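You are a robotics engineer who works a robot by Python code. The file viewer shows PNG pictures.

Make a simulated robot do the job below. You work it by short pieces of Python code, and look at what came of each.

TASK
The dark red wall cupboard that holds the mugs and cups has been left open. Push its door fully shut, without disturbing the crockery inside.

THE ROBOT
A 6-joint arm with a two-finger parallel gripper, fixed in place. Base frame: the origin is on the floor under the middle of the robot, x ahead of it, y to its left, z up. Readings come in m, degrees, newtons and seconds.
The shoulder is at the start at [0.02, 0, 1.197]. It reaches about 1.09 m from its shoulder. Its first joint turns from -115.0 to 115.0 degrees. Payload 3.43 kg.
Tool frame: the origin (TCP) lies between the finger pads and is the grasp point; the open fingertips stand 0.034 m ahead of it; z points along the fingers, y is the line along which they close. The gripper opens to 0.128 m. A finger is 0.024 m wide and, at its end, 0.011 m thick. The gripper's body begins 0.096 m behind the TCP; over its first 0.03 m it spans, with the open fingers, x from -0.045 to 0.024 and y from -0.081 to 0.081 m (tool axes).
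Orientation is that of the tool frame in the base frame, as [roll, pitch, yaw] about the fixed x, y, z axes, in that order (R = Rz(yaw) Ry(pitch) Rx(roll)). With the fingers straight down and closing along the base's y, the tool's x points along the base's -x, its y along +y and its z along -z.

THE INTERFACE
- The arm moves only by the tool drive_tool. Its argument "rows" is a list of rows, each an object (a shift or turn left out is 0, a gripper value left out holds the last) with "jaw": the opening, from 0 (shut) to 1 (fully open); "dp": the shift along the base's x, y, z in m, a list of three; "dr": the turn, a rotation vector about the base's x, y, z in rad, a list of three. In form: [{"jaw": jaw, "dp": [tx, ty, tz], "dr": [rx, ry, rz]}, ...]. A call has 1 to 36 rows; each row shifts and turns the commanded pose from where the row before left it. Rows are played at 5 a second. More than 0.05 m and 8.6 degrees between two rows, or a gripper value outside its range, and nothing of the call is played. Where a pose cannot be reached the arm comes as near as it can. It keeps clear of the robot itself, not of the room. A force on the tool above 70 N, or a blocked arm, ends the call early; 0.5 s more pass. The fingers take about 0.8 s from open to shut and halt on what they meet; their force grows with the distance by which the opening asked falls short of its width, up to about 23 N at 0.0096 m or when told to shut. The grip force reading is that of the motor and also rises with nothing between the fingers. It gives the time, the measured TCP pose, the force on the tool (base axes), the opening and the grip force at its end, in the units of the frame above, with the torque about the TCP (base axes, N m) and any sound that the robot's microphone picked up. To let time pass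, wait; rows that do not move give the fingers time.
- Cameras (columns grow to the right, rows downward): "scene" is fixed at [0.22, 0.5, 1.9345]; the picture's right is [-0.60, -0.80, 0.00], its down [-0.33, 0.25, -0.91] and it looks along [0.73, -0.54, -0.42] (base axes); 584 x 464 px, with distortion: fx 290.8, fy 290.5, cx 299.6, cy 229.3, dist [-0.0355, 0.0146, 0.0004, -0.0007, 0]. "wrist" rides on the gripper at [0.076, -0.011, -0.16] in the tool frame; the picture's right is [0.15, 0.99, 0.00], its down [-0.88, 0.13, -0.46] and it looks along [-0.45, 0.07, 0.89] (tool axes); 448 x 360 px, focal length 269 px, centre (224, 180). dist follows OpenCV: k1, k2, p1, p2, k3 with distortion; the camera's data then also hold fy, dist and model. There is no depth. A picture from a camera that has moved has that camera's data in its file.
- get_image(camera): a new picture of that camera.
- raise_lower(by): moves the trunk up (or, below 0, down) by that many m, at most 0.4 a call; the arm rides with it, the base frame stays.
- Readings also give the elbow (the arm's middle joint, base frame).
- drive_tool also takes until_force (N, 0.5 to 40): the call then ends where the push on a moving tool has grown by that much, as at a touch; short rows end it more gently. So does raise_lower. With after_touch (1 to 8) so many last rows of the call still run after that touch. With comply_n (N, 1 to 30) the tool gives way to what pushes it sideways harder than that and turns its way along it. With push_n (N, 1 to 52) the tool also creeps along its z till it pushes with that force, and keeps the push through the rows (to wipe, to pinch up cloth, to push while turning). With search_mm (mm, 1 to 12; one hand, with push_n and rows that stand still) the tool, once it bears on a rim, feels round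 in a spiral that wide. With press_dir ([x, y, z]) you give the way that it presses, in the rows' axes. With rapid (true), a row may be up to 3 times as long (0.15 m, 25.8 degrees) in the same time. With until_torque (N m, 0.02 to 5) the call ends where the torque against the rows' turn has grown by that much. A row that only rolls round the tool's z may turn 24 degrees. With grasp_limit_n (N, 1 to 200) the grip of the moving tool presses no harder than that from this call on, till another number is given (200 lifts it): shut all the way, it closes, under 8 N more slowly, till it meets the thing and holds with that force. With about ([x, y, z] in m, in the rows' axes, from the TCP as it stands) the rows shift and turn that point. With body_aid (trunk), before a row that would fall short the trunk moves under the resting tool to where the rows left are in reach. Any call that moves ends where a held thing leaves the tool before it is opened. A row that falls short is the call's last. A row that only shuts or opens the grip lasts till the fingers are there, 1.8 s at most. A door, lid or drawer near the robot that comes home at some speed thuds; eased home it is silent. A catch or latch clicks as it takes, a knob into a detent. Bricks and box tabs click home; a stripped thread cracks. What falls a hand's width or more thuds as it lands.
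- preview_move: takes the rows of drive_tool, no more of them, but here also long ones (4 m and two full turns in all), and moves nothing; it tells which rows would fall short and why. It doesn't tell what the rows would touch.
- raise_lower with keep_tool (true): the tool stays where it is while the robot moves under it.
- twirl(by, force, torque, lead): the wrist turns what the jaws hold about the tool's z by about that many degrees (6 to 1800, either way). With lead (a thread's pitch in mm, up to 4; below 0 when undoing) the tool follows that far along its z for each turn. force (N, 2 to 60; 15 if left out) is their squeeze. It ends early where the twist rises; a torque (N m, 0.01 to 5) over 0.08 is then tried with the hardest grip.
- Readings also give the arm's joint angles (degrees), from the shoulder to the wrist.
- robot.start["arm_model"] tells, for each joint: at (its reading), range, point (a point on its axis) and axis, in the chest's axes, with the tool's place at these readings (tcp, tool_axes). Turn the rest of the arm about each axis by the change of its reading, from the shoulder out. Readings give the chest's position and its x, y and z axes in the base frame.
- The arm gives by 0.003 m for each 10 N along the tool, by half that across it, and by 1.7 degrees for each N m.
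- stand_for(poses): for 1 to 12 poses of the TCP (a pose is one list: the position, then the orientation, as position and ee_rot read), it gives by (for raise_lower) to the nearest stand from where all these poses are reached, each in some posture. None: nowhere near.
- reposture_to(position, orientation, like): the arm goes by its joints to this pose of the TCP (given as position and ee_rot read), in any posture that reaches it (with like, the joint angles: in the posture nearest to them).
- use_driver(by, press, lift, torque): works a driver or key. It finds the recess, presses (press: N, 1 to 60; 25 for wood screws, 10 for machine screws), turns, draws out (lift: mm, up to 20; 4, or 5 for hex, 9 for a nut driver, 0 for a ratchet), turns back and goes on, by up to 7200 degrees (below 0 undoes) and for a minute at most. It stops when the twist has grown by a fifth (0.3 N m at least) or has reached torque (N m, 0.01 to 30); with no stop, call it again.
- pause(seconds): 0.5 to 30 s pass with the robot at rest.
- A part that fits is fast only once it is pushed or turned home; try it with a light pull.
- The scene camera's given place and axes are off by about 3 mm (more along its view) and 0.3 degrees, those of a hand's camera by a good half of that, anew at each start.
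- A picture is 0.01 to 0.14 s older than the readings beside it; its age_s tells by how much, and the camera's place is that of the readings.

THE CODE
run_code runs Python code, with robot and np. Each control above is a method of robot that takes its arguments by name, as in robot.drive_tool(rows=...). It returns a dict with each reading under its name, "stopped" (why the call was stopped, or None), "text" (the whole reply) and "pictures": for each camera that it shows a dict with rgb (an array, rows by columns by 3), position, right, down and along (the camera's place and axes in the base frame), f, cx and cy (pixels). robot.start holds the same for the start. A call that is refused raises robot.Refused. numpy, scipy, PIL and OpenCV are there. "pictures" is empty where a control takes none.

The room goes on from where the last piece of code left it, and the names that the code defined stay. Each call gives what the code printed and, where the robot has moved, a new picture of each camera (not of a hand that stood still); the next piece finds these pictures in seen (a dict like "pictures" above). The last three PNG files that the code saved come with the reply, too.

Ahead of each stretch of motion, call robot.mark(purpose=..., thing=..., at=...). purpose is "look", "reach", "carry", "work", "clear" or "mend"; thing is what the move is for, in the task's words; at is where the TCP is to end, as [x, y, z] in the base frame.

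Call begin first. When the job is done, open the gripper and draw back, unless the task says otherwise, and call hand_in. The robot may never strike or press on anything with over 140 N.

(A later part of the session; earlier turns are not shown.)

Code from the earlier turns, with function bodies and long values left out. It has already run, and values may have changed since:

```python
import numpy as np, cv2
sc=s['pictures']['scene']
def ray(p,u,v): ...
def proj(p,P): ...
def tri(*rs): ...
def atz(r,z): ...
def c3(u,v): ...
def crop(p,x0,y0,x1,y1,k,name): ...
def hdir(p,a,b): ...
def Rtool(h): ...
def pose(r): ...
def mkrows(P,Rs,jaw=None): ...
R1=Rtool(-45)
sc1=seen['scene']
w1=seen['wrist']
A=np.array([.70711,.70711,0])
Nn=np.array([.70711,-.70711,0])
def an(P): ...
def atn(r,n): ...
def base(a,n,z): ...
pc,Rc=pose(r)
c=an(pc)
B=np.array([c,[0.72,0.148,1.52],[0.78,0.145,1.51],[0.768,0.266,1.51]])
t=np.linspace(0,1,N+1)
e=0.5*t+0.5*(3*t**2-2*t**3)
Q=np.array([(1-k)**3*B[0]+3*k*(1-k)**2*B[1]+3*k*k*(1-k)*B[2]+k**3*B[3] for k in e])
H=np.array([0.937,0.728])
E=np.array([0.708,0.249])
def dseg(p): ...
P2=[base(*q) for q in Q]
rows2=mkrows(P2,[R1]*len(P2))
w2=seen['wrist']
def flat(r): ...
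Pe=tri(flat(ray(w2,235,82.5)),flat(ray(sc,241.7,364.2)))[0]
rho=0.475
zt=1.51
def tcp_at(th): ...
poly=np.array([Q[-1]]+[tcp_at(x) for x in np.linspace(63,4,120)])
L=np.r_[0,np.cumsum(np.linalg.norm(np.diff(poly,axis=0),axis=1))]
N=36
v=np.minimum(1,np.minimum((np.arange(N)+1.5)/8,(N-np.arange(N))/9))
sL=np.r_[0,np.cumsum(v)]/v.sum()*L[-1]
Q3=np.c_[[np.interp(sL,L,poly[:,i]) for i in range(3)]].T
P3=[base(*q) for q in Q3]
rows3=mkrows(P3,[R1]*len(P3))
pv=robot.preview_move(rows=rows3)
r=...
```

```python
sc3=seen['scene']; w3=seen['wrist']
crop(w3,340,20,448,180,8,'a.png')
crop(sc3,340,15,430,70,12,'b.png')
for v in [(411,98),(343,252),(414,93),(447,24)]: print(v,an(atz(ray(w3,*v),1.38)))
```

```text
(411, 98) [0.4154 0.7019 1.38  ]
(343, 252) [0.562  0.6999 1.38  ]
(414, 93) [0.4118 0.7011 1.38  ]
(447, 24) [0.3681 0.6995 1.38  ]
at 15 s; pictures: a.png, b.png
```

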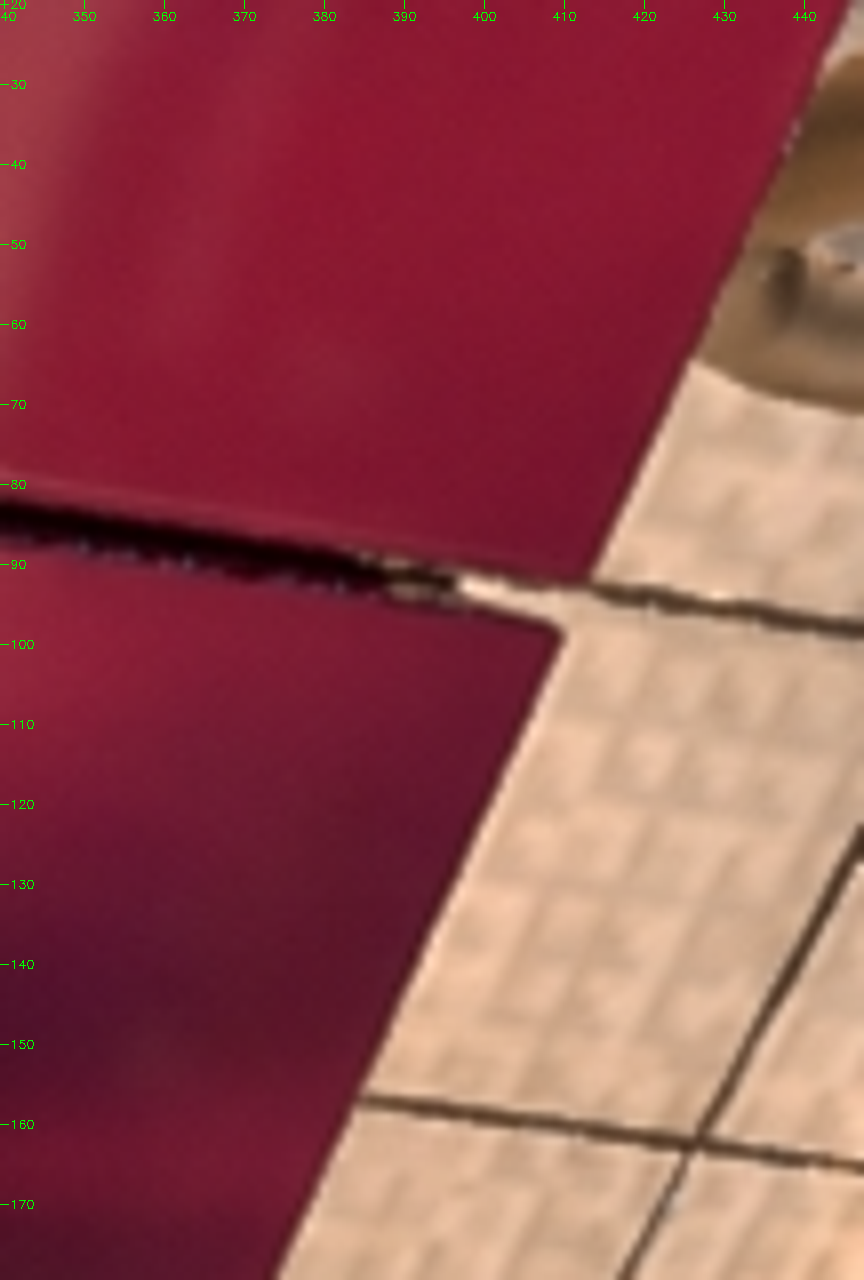

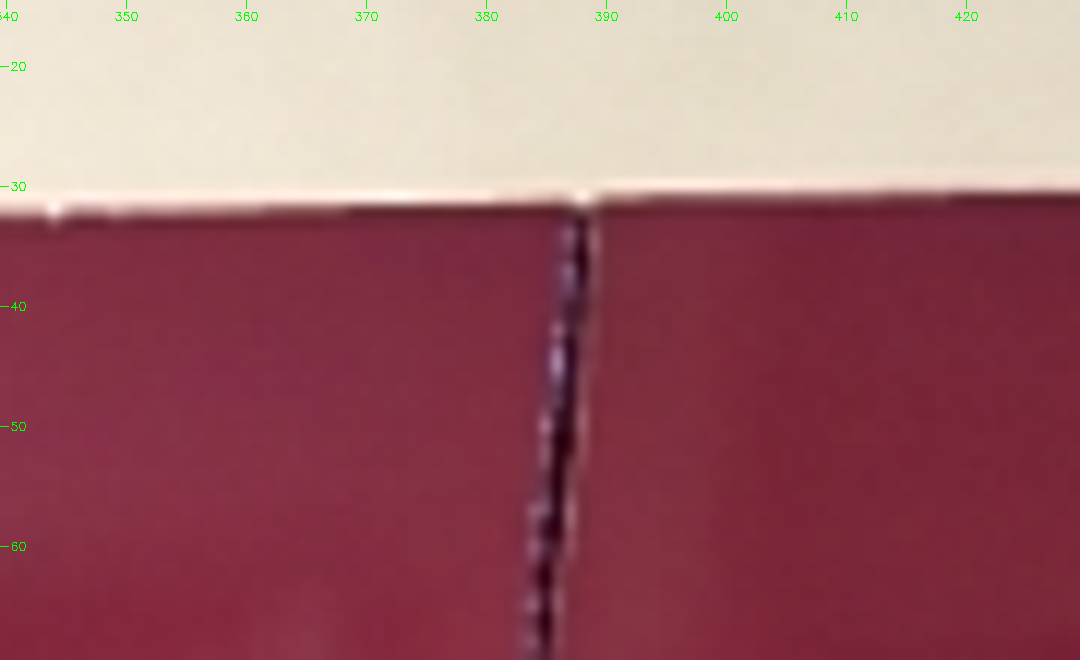

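```python
g=w3['rgb'][:,:,1].astype(float)
def edge(y):
    x0=int(round(410+(y-98)*(343-410)/(252-98))); seg=g[y,x0-6:x0+7]; th=(seg[:3].mean()+seg[-3:].mean())/2
    i=np.argmax(seg>th); return x0-6+i-1+(th-seg[i-1])/(seg[i]-seg[i-1])
for y in (68,74,80,86,102,110,120,140,170,190,220,240):
    print(y,round(edge(y),2),an(atz(ray(w3,edge(y),y),1.38)))
g=sc3['rgb'][:,:,1].astype(float)
for x in (205,215,232,240,260,285,310,328):
    y0=int(round(249.2+(x-150.7)*27/367.6)); seg=g[y0-2:y0+6,x]; th=(seg[0]+seg[-2:].mean())/2; i=np.argmax(seg>th); y=y0-2+i-1+(th-seg[i-1])/(seg[i]-seg[i-1])
    print(x,round(y,2),an(atz(ray(sc3,x,y),1.38)))
```

```text
68 424.3 [0.3949 0.7021 1.38  ]
74 421.36 [0.3989 0.7024 1.38  ]
80 418.74 [0.4029 0.7023 1.38  ]
86 416.05 [0.407  0.7023 1.38  ]
102 408.87 [0.4184 0.7022 1.38  ]
110 405.29 [0.4243 0.7022 1.38  ]
120 400.82 [0.4319 0.7022 1.38  ]
140 391.9 [0.448  0.7021 1.38  ]
170 378.28 [0.4743 0.7022 1.38  ]
190 369.4 [0.4935 0.7021 1.38  ]
220 355.93 [0.5253 0.702  1.38  ]
240 346.93 [0.5488 0.702  1.38  ]
205 253.78 [1.015  0.7227 1.38  ]
215 254.68 [0.9735 0.7217 1.38  ]
232 255.81 [0.9053 0.7229 1.38  ]
240 256.39 [0.8735 0.7232 1.38  ]
260 258.14 [0.7944 0.7215 1.38  ]
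285 259.91 [0.6987 0.7224 1.38  ]
310 261.56 [0.6051 0.7241 1.38  ]
328 262.88 [0.5388 0.7242 1.38  ]
at 15 s; pictures: none, as the robot has not moved
```

```python
pc,Rc=pose(r)
tgt=pc-0.16*Nn+np.array([0,0,0.02])
N=10; t=np.linspace(0,1,N+1); e=0.5*t+0.5*(3*t**2-2*t**3)
P4=[pc+(tgt-pc)*k for k in e]
rows4=mkrows(P4,[R1]*len(P4),jaw=np.clip((t-0.3)/0.5,0,1))
pv=robot.preview_move(rows=rows4); print(pv['text'])
if 'every row' in pv['text']:
    robot.mark(purpose='clear',thing='cupboard door',at=[float(v) for v in tgt])
    r=robot.drive_tool(rows=rows4); print(r['text'])
```

```text
10 rows; max step 0.01999448883183035 0.0
every row is in reach
time: 17.2
position: [0.6895, -0.0165, 1.5308]
ee_rot: [-89.8, 0.0, -135.0]
force: [0.2, -0.6, 0.3]
moment: [-0.02, 0.01, 0.01]
finger_gap: 0.1281
grasp_force: 0.0
joint angles: [-18.0, 8.4, 0.0, 97.6, -98.1, 64.2, 17.9]
elbow: [0.1197, 0.0312, 1.6057]
joints allow a turn about the tool's z of: [150.0, -190.0]
trunk travel left (down, up): [-0.712, 0.078]
chest position: [0.0186, 0.0006, 1.1985]
chest axes: [[1.0, 0.0, 0.0], [0.0, 1.0, 0.0], [0.0, 0.0, 1.0]]
at 17 s; pictures: scene, wrist
```

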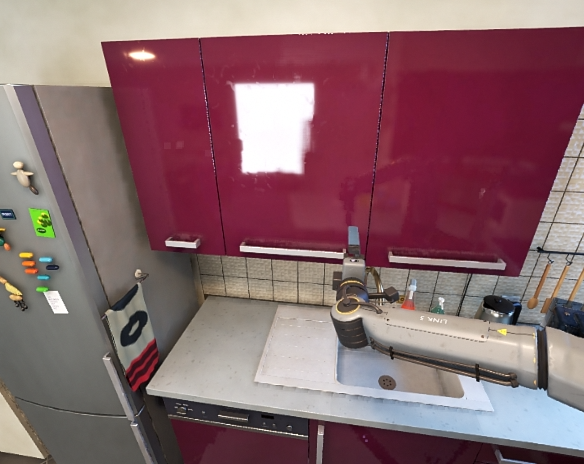

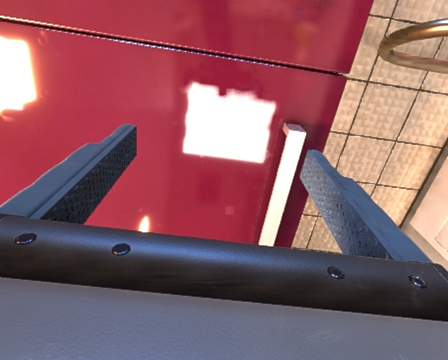

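Request:
hand_in()

```text
Handed in.
```

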